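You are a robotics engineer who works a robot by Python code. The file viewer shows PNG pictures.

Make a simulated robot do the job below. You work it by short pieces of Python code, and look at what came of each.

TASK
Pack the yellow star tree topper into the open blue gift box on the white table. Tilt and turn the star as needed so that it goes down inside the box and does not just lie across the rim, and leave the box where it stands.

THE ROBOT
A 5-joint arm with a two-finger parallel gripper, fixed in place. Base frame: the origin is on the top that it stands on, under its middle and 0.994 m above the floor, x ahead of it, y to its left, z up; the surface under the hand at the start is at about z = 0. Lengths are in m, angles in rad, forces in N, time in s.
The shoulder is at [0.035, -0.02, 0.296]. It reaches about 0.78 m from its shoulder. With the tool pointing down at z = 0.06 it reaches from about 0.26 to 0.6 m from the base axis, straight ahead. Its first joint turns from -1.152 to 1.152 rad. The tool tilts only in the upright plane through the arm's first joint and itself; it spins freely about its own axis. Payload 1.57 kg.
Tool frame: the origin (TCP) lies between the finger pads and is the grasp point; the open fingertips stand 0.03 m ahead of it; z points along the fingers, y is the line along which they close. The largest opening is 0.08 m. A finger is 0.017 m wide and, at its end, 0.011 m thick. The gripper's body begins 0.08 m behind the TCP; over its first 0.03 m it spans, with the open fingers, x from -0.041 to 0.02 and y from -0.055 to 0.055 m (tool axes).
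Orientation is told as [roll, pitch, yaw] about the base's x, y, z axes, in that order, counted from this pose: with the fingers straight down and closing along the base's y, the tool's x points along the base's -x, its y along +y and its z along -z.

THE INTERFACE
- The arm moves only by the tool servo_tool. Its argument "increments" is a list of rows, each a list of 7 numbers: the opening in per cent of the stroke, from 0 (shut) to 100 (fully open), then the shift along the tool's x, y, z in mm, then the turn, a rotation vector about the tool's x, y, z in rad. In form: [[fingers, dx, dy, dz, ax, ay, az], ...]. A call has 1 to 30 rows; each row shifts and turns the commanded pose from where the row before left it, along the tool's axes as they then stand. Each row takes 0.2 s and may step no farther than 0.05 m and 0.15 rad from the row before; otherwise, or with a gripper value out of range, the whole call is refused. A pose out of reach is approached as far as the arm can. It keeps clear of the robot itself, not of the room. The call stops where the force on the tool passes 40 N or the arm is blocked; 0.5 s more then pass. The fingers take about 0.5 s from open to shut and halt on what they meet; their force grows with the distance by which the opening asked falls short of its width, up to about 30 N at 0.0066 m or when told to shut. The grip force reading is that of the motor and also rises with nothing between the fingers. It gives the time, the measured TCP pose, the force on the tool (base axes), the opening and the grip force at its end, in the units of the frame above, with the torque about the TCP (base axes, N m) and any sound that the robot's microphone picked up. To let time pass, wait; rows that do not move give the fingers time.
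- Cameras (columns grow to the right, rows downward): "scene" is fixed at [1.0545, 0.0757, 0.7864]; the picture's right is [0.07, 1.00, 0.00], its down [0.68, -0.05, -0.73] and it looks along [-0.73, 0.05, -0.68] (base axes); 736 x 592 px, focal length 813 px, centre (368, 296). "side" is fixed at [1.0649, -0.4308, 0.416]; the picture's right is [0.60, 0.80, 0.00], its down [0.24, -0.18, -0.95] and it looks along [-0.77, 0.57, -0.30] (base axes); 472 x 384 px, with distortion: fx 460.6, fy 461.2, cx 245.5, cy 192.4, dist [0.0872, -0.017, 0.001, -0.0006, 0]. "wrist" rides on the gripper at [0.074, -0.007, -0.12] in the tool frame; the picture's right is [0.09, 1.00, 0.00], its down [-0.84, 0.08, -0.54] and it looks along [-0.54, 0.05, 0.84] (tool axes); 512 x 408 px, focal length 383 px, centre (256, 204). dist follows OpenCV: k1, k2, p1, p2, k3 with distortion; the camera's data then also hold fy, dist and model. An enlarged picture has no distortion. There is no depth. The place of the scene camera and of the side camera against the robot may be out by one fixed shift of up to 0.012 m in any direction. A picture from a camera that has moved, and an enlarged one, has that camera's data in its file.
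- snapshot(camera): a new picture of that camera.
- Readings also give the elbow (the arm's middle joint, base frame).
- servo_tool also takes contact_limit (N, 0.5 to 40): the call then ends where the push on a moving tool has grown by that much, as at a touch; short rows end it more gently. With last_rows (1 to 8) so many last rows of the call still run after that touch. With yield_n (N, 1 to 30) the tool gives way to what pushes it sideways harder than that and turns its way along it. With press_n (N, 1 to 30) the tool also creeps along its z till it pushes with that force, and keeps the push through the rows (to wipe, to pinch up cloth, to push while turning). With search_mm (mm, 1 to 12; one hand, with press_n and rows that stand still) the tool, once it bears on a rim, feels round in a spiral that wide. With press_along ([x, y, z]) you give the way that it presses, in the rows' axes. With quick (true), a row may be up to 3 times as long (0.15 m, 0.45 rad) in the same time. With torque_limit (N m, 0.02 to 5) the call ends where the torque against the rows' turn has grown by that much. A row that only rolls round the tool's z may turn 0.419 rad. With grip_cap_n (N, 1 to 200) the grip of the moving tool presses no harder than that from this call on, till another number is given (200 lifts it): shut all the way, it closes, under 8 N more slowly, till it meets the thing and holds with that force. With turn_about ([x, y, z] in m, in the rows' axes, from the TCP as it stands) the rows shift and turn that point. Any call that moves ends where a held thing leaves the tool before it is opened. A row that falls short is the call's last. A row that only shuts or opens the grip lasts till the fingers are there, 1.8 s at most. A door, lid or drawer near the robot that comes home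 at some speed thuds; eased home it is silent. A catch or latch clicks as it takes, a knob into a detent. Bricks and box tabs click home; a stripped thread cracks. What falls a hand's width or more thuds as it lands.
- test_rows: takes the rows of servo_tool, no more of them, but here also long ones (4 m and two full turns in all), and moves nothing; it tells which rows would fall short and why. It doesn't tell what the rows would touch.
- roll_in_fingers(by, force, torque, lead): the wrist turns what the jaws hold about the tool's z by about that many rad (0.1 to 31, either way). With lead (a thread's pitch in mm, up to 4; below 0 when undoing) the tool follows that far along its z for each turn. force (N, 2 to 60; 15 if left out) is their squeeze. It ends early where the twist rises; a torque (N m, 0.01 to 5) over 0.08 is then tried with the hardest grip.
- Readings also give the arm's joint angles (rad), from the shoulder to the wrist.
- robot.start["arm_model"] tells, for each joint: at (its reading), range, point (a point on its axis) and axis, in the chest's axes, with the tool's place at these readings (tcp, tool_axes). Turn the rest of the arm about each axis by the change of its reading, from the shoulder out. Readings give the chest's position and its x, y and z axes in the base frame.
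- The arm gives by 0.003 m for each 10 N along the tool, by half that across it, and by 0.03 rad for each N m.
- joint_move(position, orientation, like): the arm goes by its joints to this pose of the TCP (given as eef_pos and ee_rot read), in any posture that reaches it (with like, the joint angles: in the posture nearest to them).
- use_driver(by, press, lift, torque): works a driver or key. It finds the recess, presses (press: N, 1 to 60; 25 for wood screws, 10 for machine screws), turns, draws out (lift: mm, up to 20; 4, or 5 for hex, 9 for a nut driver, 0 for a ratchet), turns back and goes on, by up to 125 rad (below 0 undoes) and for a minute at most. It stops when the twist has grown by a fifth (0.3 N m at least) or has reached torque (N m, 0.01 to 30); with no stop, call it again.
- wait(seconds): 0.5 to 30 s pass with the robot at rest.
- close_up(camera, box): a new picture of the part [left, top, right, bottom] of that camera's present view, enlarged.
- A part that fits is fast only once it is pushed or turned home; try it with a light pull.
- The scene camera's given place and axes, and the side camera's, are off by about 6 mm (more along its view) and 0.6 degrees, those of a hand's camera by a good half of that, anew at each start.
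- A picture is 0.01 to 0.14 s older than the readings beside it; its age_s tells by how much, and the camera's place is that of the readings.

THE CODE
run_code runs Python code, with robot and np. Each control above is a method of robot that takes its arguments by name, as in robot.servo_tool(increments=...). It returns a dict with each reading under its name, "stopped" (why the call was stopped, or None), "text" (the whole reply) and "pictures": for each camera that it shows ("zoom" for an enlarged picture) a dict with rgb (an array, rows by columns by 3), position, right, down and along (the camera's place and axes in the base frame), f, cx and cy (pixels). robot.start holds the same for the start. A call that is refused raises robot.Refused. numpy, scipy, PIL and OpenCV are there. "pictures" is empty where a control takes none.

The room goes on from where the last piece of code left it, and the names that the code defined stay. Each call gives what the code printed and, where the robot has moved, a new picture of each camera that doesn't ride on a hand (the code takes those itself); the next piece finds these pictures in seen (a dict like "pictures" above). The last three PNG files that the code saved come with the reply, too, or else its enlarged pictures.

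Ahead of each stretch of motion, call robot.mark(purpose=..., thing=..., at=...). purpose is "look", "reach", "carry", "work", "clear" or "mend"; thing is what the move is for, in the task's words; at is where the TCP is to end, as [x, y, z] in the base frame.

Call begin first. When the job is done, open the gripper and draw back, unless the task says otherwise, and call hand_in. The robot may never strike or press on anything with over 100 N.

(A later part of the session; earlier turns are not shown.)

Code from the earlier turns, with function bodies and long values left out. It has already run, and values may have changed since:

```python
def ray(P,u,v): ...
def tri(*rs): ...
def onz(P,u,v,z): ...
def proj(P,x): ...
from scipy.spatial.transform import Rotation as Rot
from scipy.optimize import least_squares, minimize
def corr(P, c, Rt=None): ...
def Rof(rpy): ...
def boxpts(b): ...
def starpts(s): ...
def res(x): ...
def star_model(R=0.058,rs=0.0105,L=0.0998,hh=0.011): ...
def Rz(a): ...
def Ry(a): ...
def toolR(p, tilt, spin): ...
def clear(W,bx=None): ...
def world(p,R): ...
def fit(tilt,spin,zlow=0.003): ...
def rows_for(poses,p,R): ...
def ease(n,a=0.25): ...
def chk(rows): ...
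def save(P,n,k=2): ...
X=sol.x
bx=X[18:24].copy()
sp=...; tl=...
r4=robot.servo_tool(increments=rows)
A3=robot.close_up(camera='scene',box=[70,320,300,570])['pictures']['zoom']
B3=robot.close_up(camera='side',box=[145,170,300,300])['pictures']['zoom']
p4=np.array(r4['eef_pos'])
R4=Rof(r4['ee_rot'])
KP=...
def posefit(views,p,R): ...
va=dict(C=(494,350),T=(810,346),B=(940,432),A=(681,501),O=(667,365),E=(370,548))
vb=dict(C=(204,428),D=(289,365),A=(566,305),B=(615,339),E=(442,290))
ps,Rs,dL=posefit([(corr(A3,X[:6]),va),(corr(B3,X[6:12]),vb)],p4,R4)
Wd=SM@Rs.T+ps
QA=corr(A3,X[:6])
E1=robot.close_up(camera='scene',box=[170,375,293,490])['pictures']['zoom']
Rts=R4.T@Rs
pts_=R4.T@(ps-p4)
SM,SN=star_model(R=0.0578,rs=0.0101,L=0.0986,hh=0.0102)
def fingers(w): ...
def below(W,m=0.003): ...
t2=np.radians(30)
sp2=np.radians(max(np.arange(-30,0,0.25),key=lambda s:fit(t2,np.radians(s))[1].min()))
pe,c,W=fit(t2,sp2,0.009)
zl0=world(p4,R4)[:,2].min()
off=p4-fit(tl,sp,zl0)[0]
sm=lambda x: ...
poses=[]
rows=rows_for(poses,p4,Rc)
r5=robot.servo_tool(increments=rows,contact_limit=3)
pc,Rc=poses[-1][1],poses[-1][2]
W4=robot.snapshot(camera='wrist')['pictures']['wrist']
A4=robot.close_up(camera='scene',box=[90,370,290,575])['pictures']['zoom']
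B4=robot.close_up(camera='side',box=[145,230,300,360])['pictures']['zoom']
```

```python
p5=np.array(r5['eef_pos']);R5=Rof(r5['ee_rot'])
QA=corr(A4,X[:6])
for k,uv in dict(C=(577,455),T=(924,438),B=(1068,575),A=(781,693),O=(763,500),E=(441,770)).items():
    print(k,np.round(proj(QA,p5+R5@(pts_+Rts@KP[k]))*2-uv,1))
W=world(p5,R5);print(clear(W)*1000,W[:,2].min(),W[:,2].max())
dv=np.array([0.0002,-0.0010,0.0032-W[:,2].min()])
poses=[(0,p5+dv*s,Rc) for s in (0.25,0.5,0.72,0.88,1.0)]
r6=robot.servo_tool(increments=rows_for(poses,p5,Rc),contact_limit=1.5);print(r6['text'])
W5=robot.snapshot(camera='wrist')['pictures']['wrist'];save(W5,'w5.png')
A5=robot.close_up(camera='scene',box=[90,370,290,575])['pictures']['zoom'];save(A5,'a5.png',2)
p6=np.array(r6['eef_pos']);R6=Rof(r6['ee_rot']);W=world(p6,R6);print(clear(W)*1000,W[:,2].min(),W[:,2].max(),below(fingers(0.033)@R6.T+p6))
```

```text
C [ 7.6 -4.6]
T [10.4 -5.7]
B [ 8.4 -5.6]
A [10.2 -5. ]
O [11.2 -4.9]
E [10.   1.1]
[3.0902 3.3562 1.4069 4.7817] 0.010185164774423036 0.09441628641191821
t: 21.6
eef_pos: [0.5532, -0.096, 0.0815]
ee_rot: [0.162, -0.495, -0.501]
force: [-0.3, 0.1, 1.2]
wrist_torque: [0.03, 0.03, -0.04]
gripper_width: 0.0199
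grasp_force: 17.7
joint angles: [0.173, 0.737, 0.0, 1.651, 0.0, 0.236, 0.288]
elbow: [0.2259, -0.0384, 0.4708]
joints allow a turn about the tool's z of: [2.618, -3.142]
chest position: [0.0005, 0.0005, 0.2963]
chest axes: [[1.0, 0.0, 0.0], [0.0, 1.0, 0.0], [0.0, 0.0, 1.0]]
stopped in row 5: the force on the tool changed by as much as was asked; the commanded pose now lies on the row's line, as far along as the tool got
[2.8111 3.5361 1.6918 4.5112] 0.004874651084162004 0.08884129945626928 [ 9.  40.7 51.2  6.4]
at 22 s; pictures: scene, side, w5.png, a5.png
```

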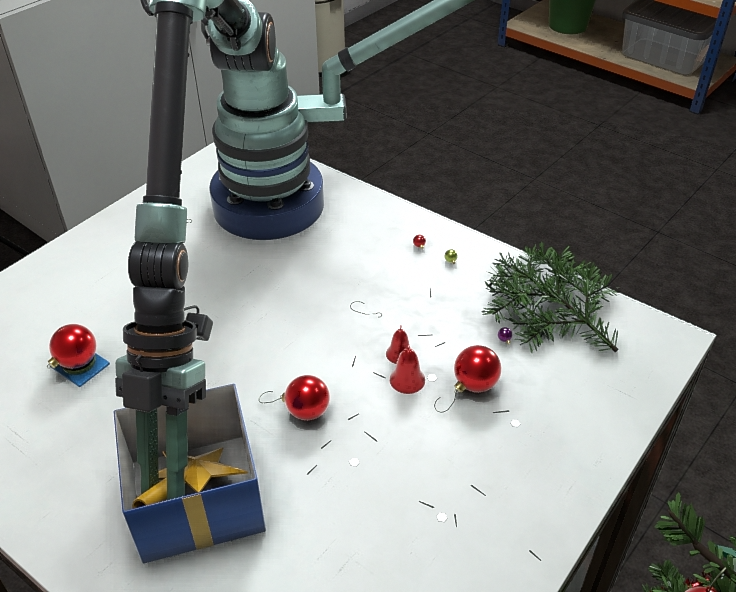

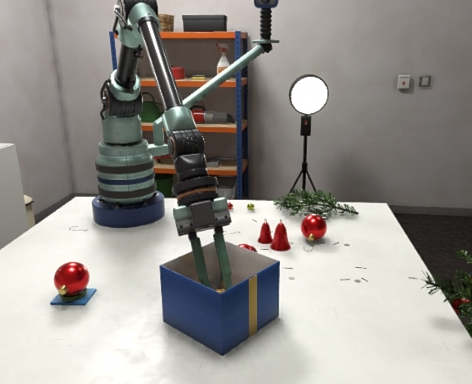

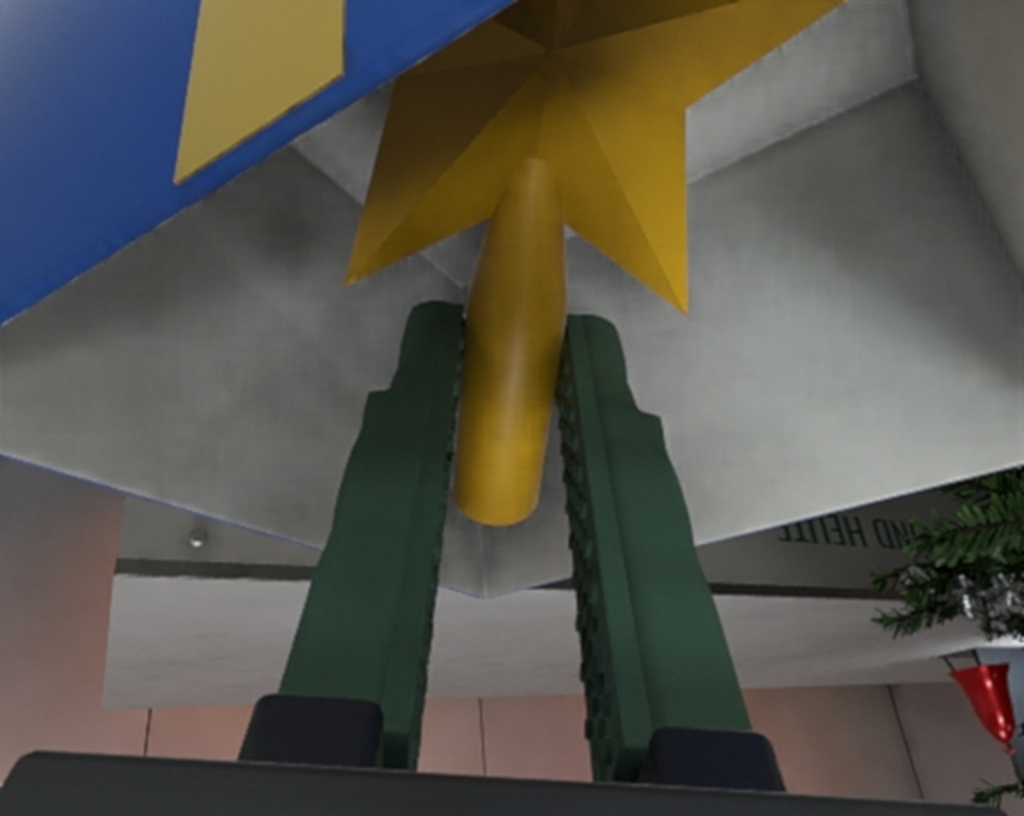

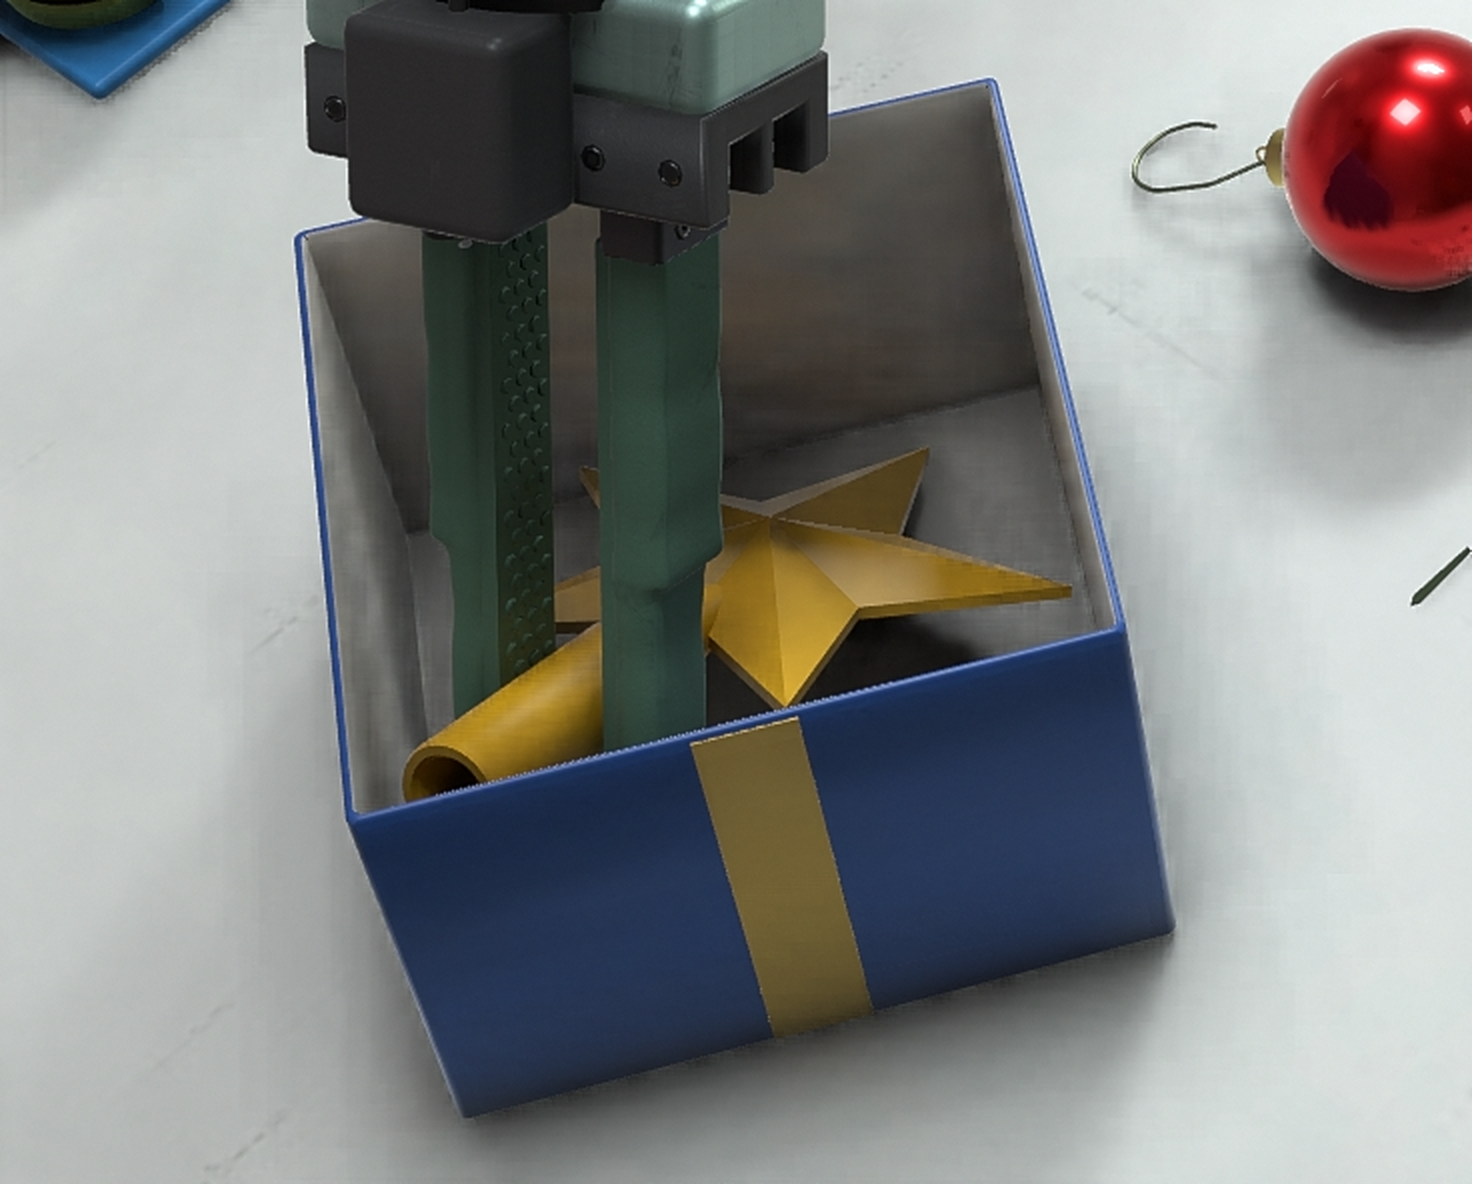

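```python
back=-R6[:,2];pend=p6+np.array([back[0],back[1],0])*0.13+[0,0,0.15]
robot.mark(purpose='clear',thing='yellow star tree topper',at=list(map(float,pend)))
r7=robot.servo_tool(increments=[[39,0,0,0,0,0,0]]);print(r7['text'])
if r7['gripper_width']>0.027 and np.linalg.norm(r7['force'])<2:
    poses=[]
    for s in ease(11,0.45):
        q=p6+(pend-p6)*s
        poses.append((39+61*sm((s-0.45)/0.5),q,R6))
    rows=rows_for(poses,p6,R6);chk(rows)
    r8=robot.servo_tool(increments=rows);print(r8['text'])
W6=robot.snapshot(camera='wrist')['pictures']['wrist'];save(W6,'w6.png')
A6=robot.close_up(camera='scene',box=[90,370,290,575])['pictures']['zoom'];save(A6,'a6.png',2)
B6=robot.close_up(camera='side',box=[145,230,300,360])['pictures']['zoom'];save(B6,'b6.png')
```

```text
t: 22.5
eef_pos: [0.5536, -0.0988, 0.0788]
ee_rot: [0.162, -0.495, -0.501]
force: [-0.3, -1.0, 0.3]
mean force: [-0.01, 0.24, 0.07]
wrist_torque: [0.04, 0.02, 0.01]
gripper_width: 0.0309
grasp_force: 0.1
joint angles: [0.175, 0.737, 0.0, 1.651, 0.0, 0.236, 0.286]
elbow: [0.2259, -0.0384, 0.4708]
joints allow a turn about the tool's z of: [2.618, -3.142]
chest position: [0.0005, 0.0005, 0.2963]
chest axes: [[1.0, 0.0, 0.0], [0.0, 1.0, 0.0], [0.0, 0.0, 1.0]]
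11 rows; max step 21.974714045961466 0.0
t: 25.0
eef_pos: [0.4897, -0.0855, 0.2313]
ee_rot: [0.162, -0.502, -0.502]
force: [0.5, 0.1, 0.4]
wrist_torque: [-0.01, 0.02, 0.01]
gripper_width: 0.0791
grasp_force: 0.1
joint angles: [0.175, 0.195, 0.0, 1.887, 0.0, 0.534, 0.288]
elbow: [0.1131, -0.021, 0.5429]
joints allow a turn about the tool's z of: [2.618, -3.142]
chest position: [0.0005, 0.0005, 0.2963]
chest axes: [[1.0, 0.0, 0.0], [0.0, 1.0, 0.0], [0.0, 0.0, 1.0]]
at 25 s; pictures: scene, side, w6.png, a6.png, b6.png
```

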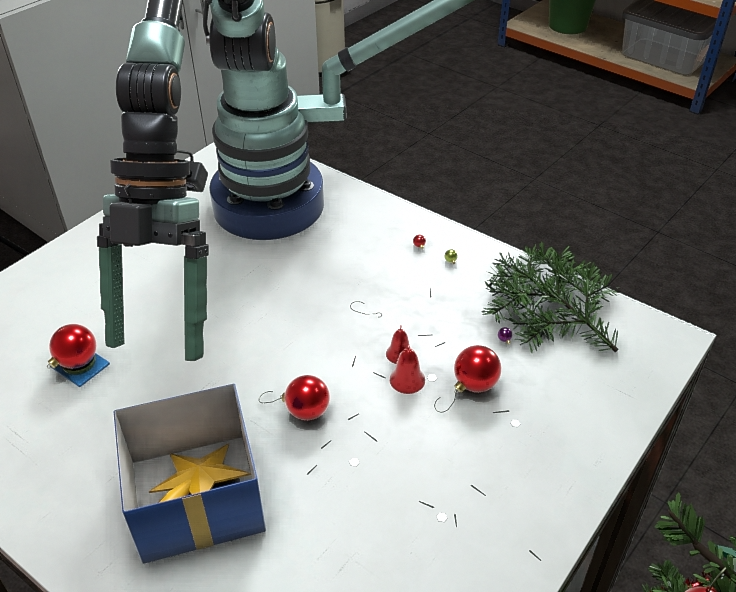

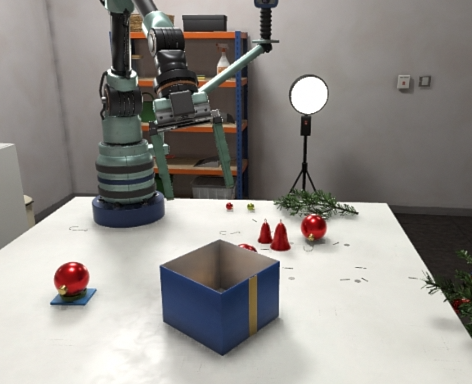

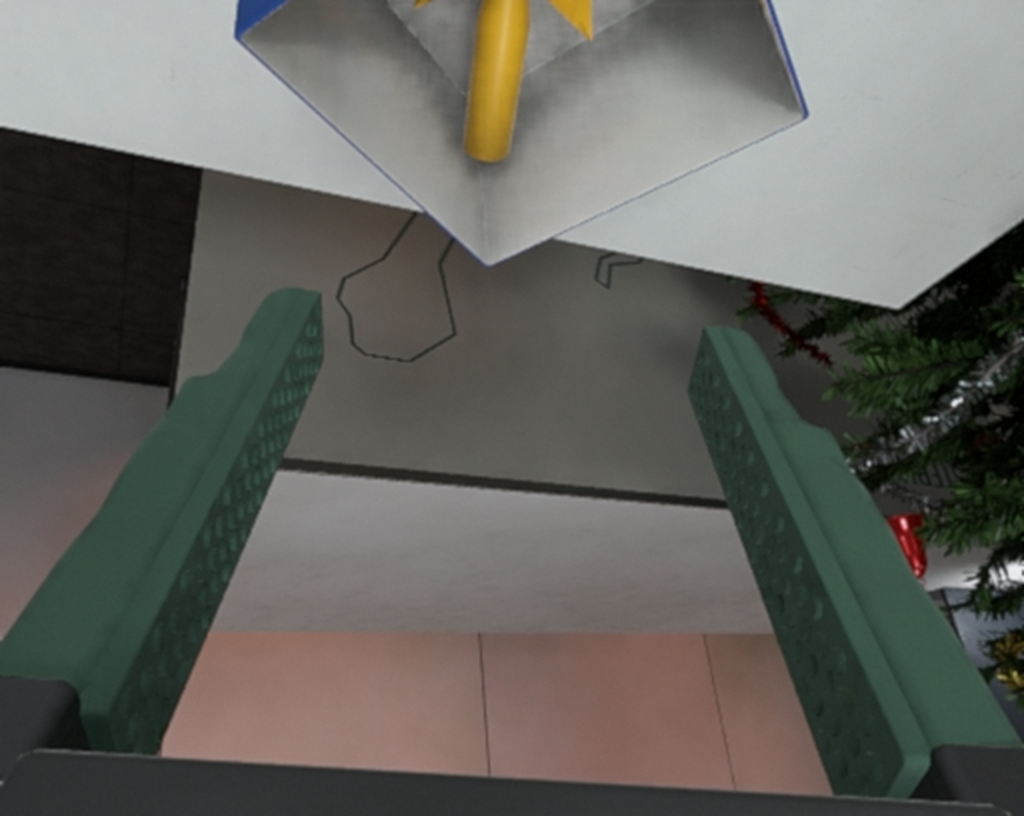

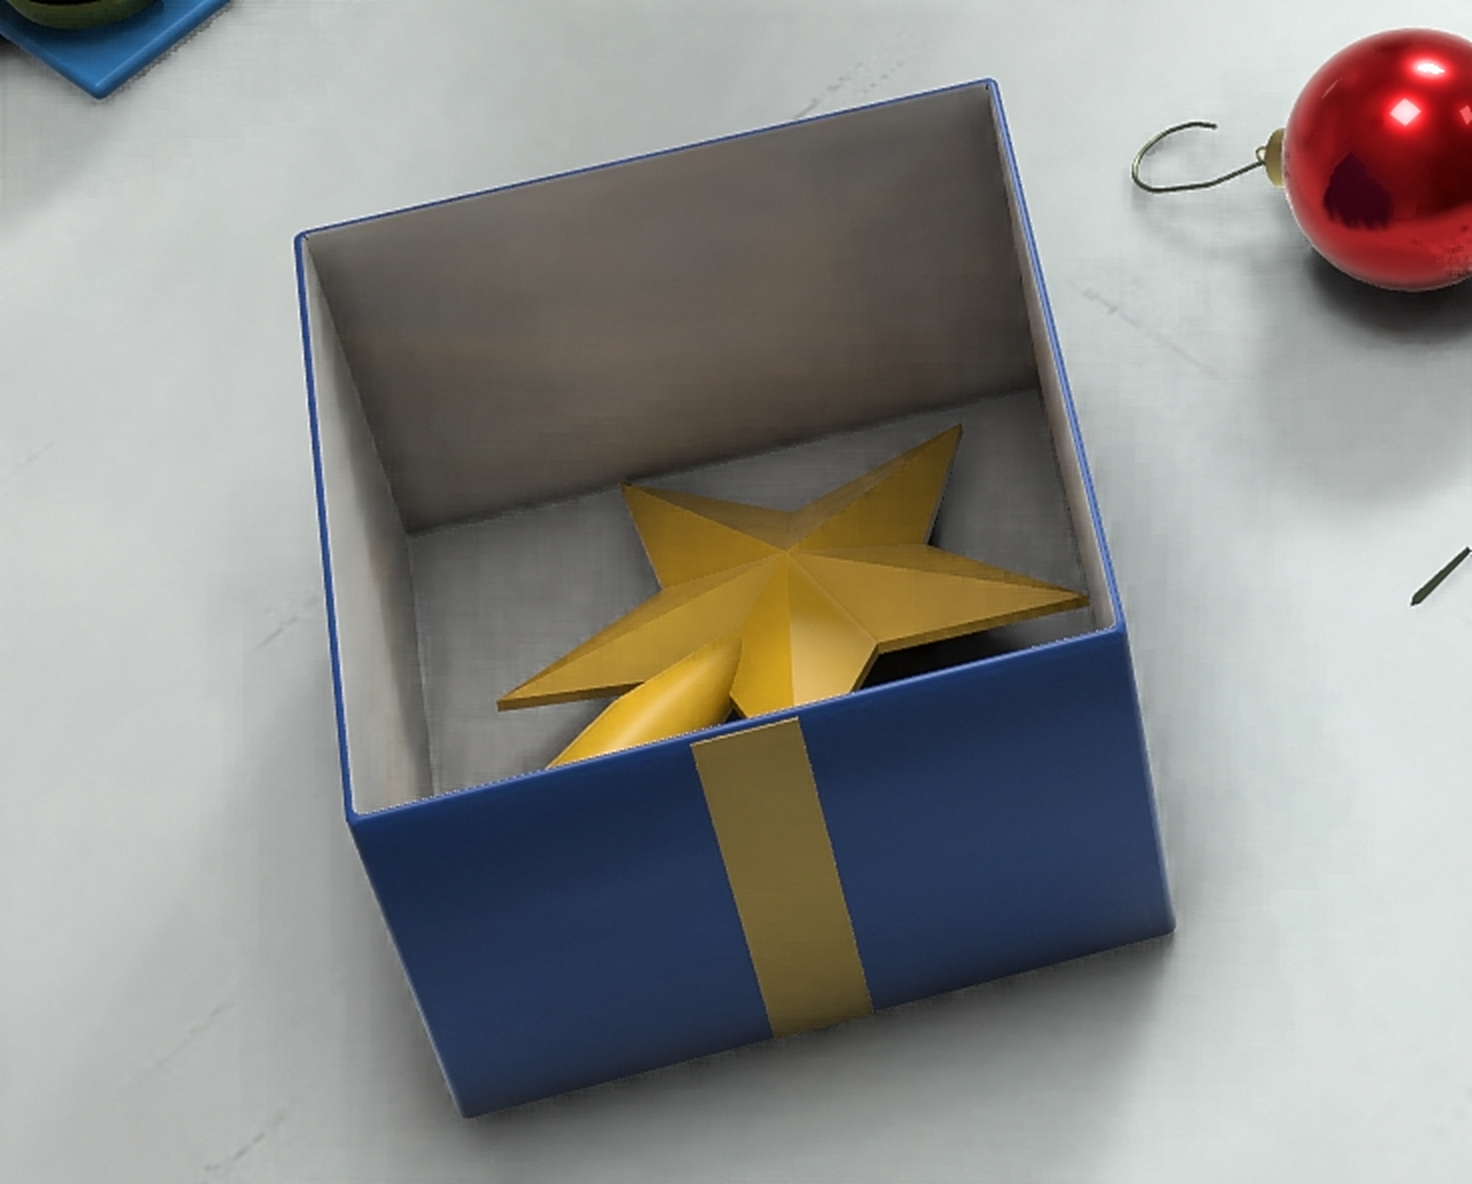

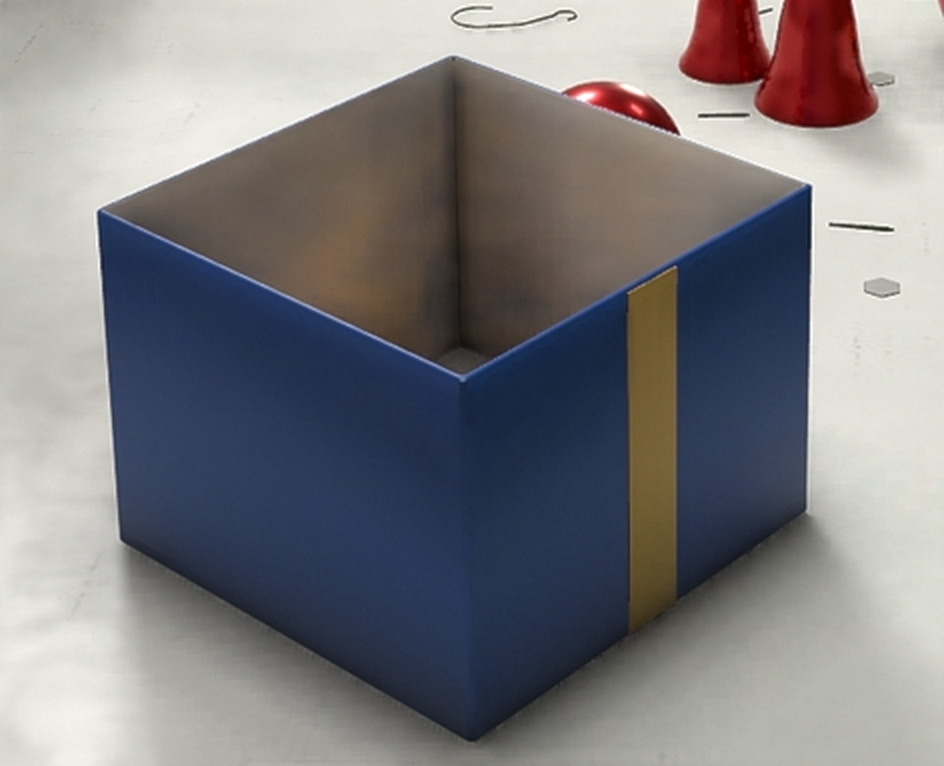

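```python
R8=Rof(r8['ee_rot'])
ps,Rs,dL=posefit([(corr(A6,X[:6]),dict(C=(622,485),T=(961,428),B=(1088,601),D=(498,705),O=(787,551))),(corr(W6,X[12:18],R8),dict(A=(592,41)))],p6,R6)
Wd=SM@Rs.T+ps;print('low/top',Wd[:,2].min(),Wd[:,2].max(),'rim',bx[5],'tilt',np.degrees(np.arcsin(-Rs[2,0])))
A7=robot.close_up(camera='scene',box=[90,370,290,575])['pictures']['zoom']
```

```text
before [-17.3  -8.4 -12.6  10.3  -5.1  -7.4 -11.2 -40.2  -5.2 -19.    3.8  16.6]
after [-1.   0.2  0.3 -0.2  0.3 -0.1  1.1 -0.4  0.3  0.5 -1.7  0.8]
delta [-0.0016  0.0016 -0.0132  0.1467  0.1827 -0.0014  0.    ]
low/top 0.00395215132173931 0.05535857854384388 rim 0.09688885092671955 tilt 15.023206158531806
at 25 s; pictures: 049_zoom.png
```

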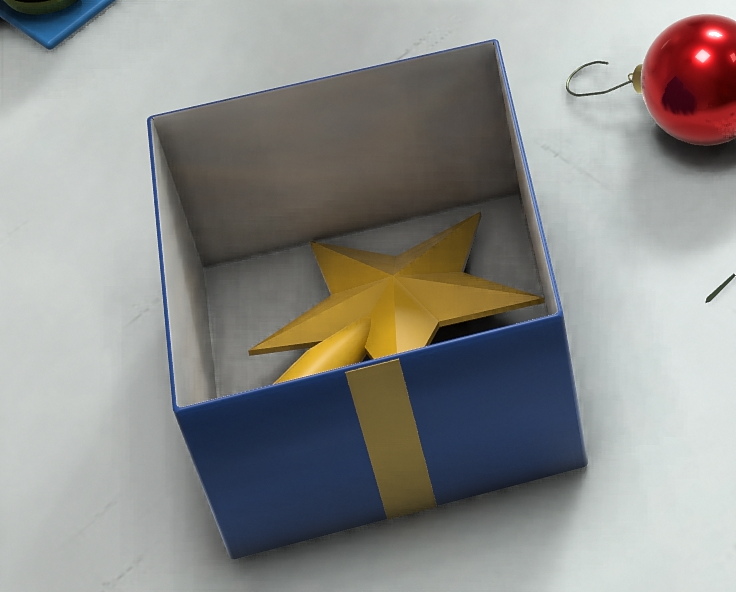

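Request:
hand_in()

```text
Handed in.
```

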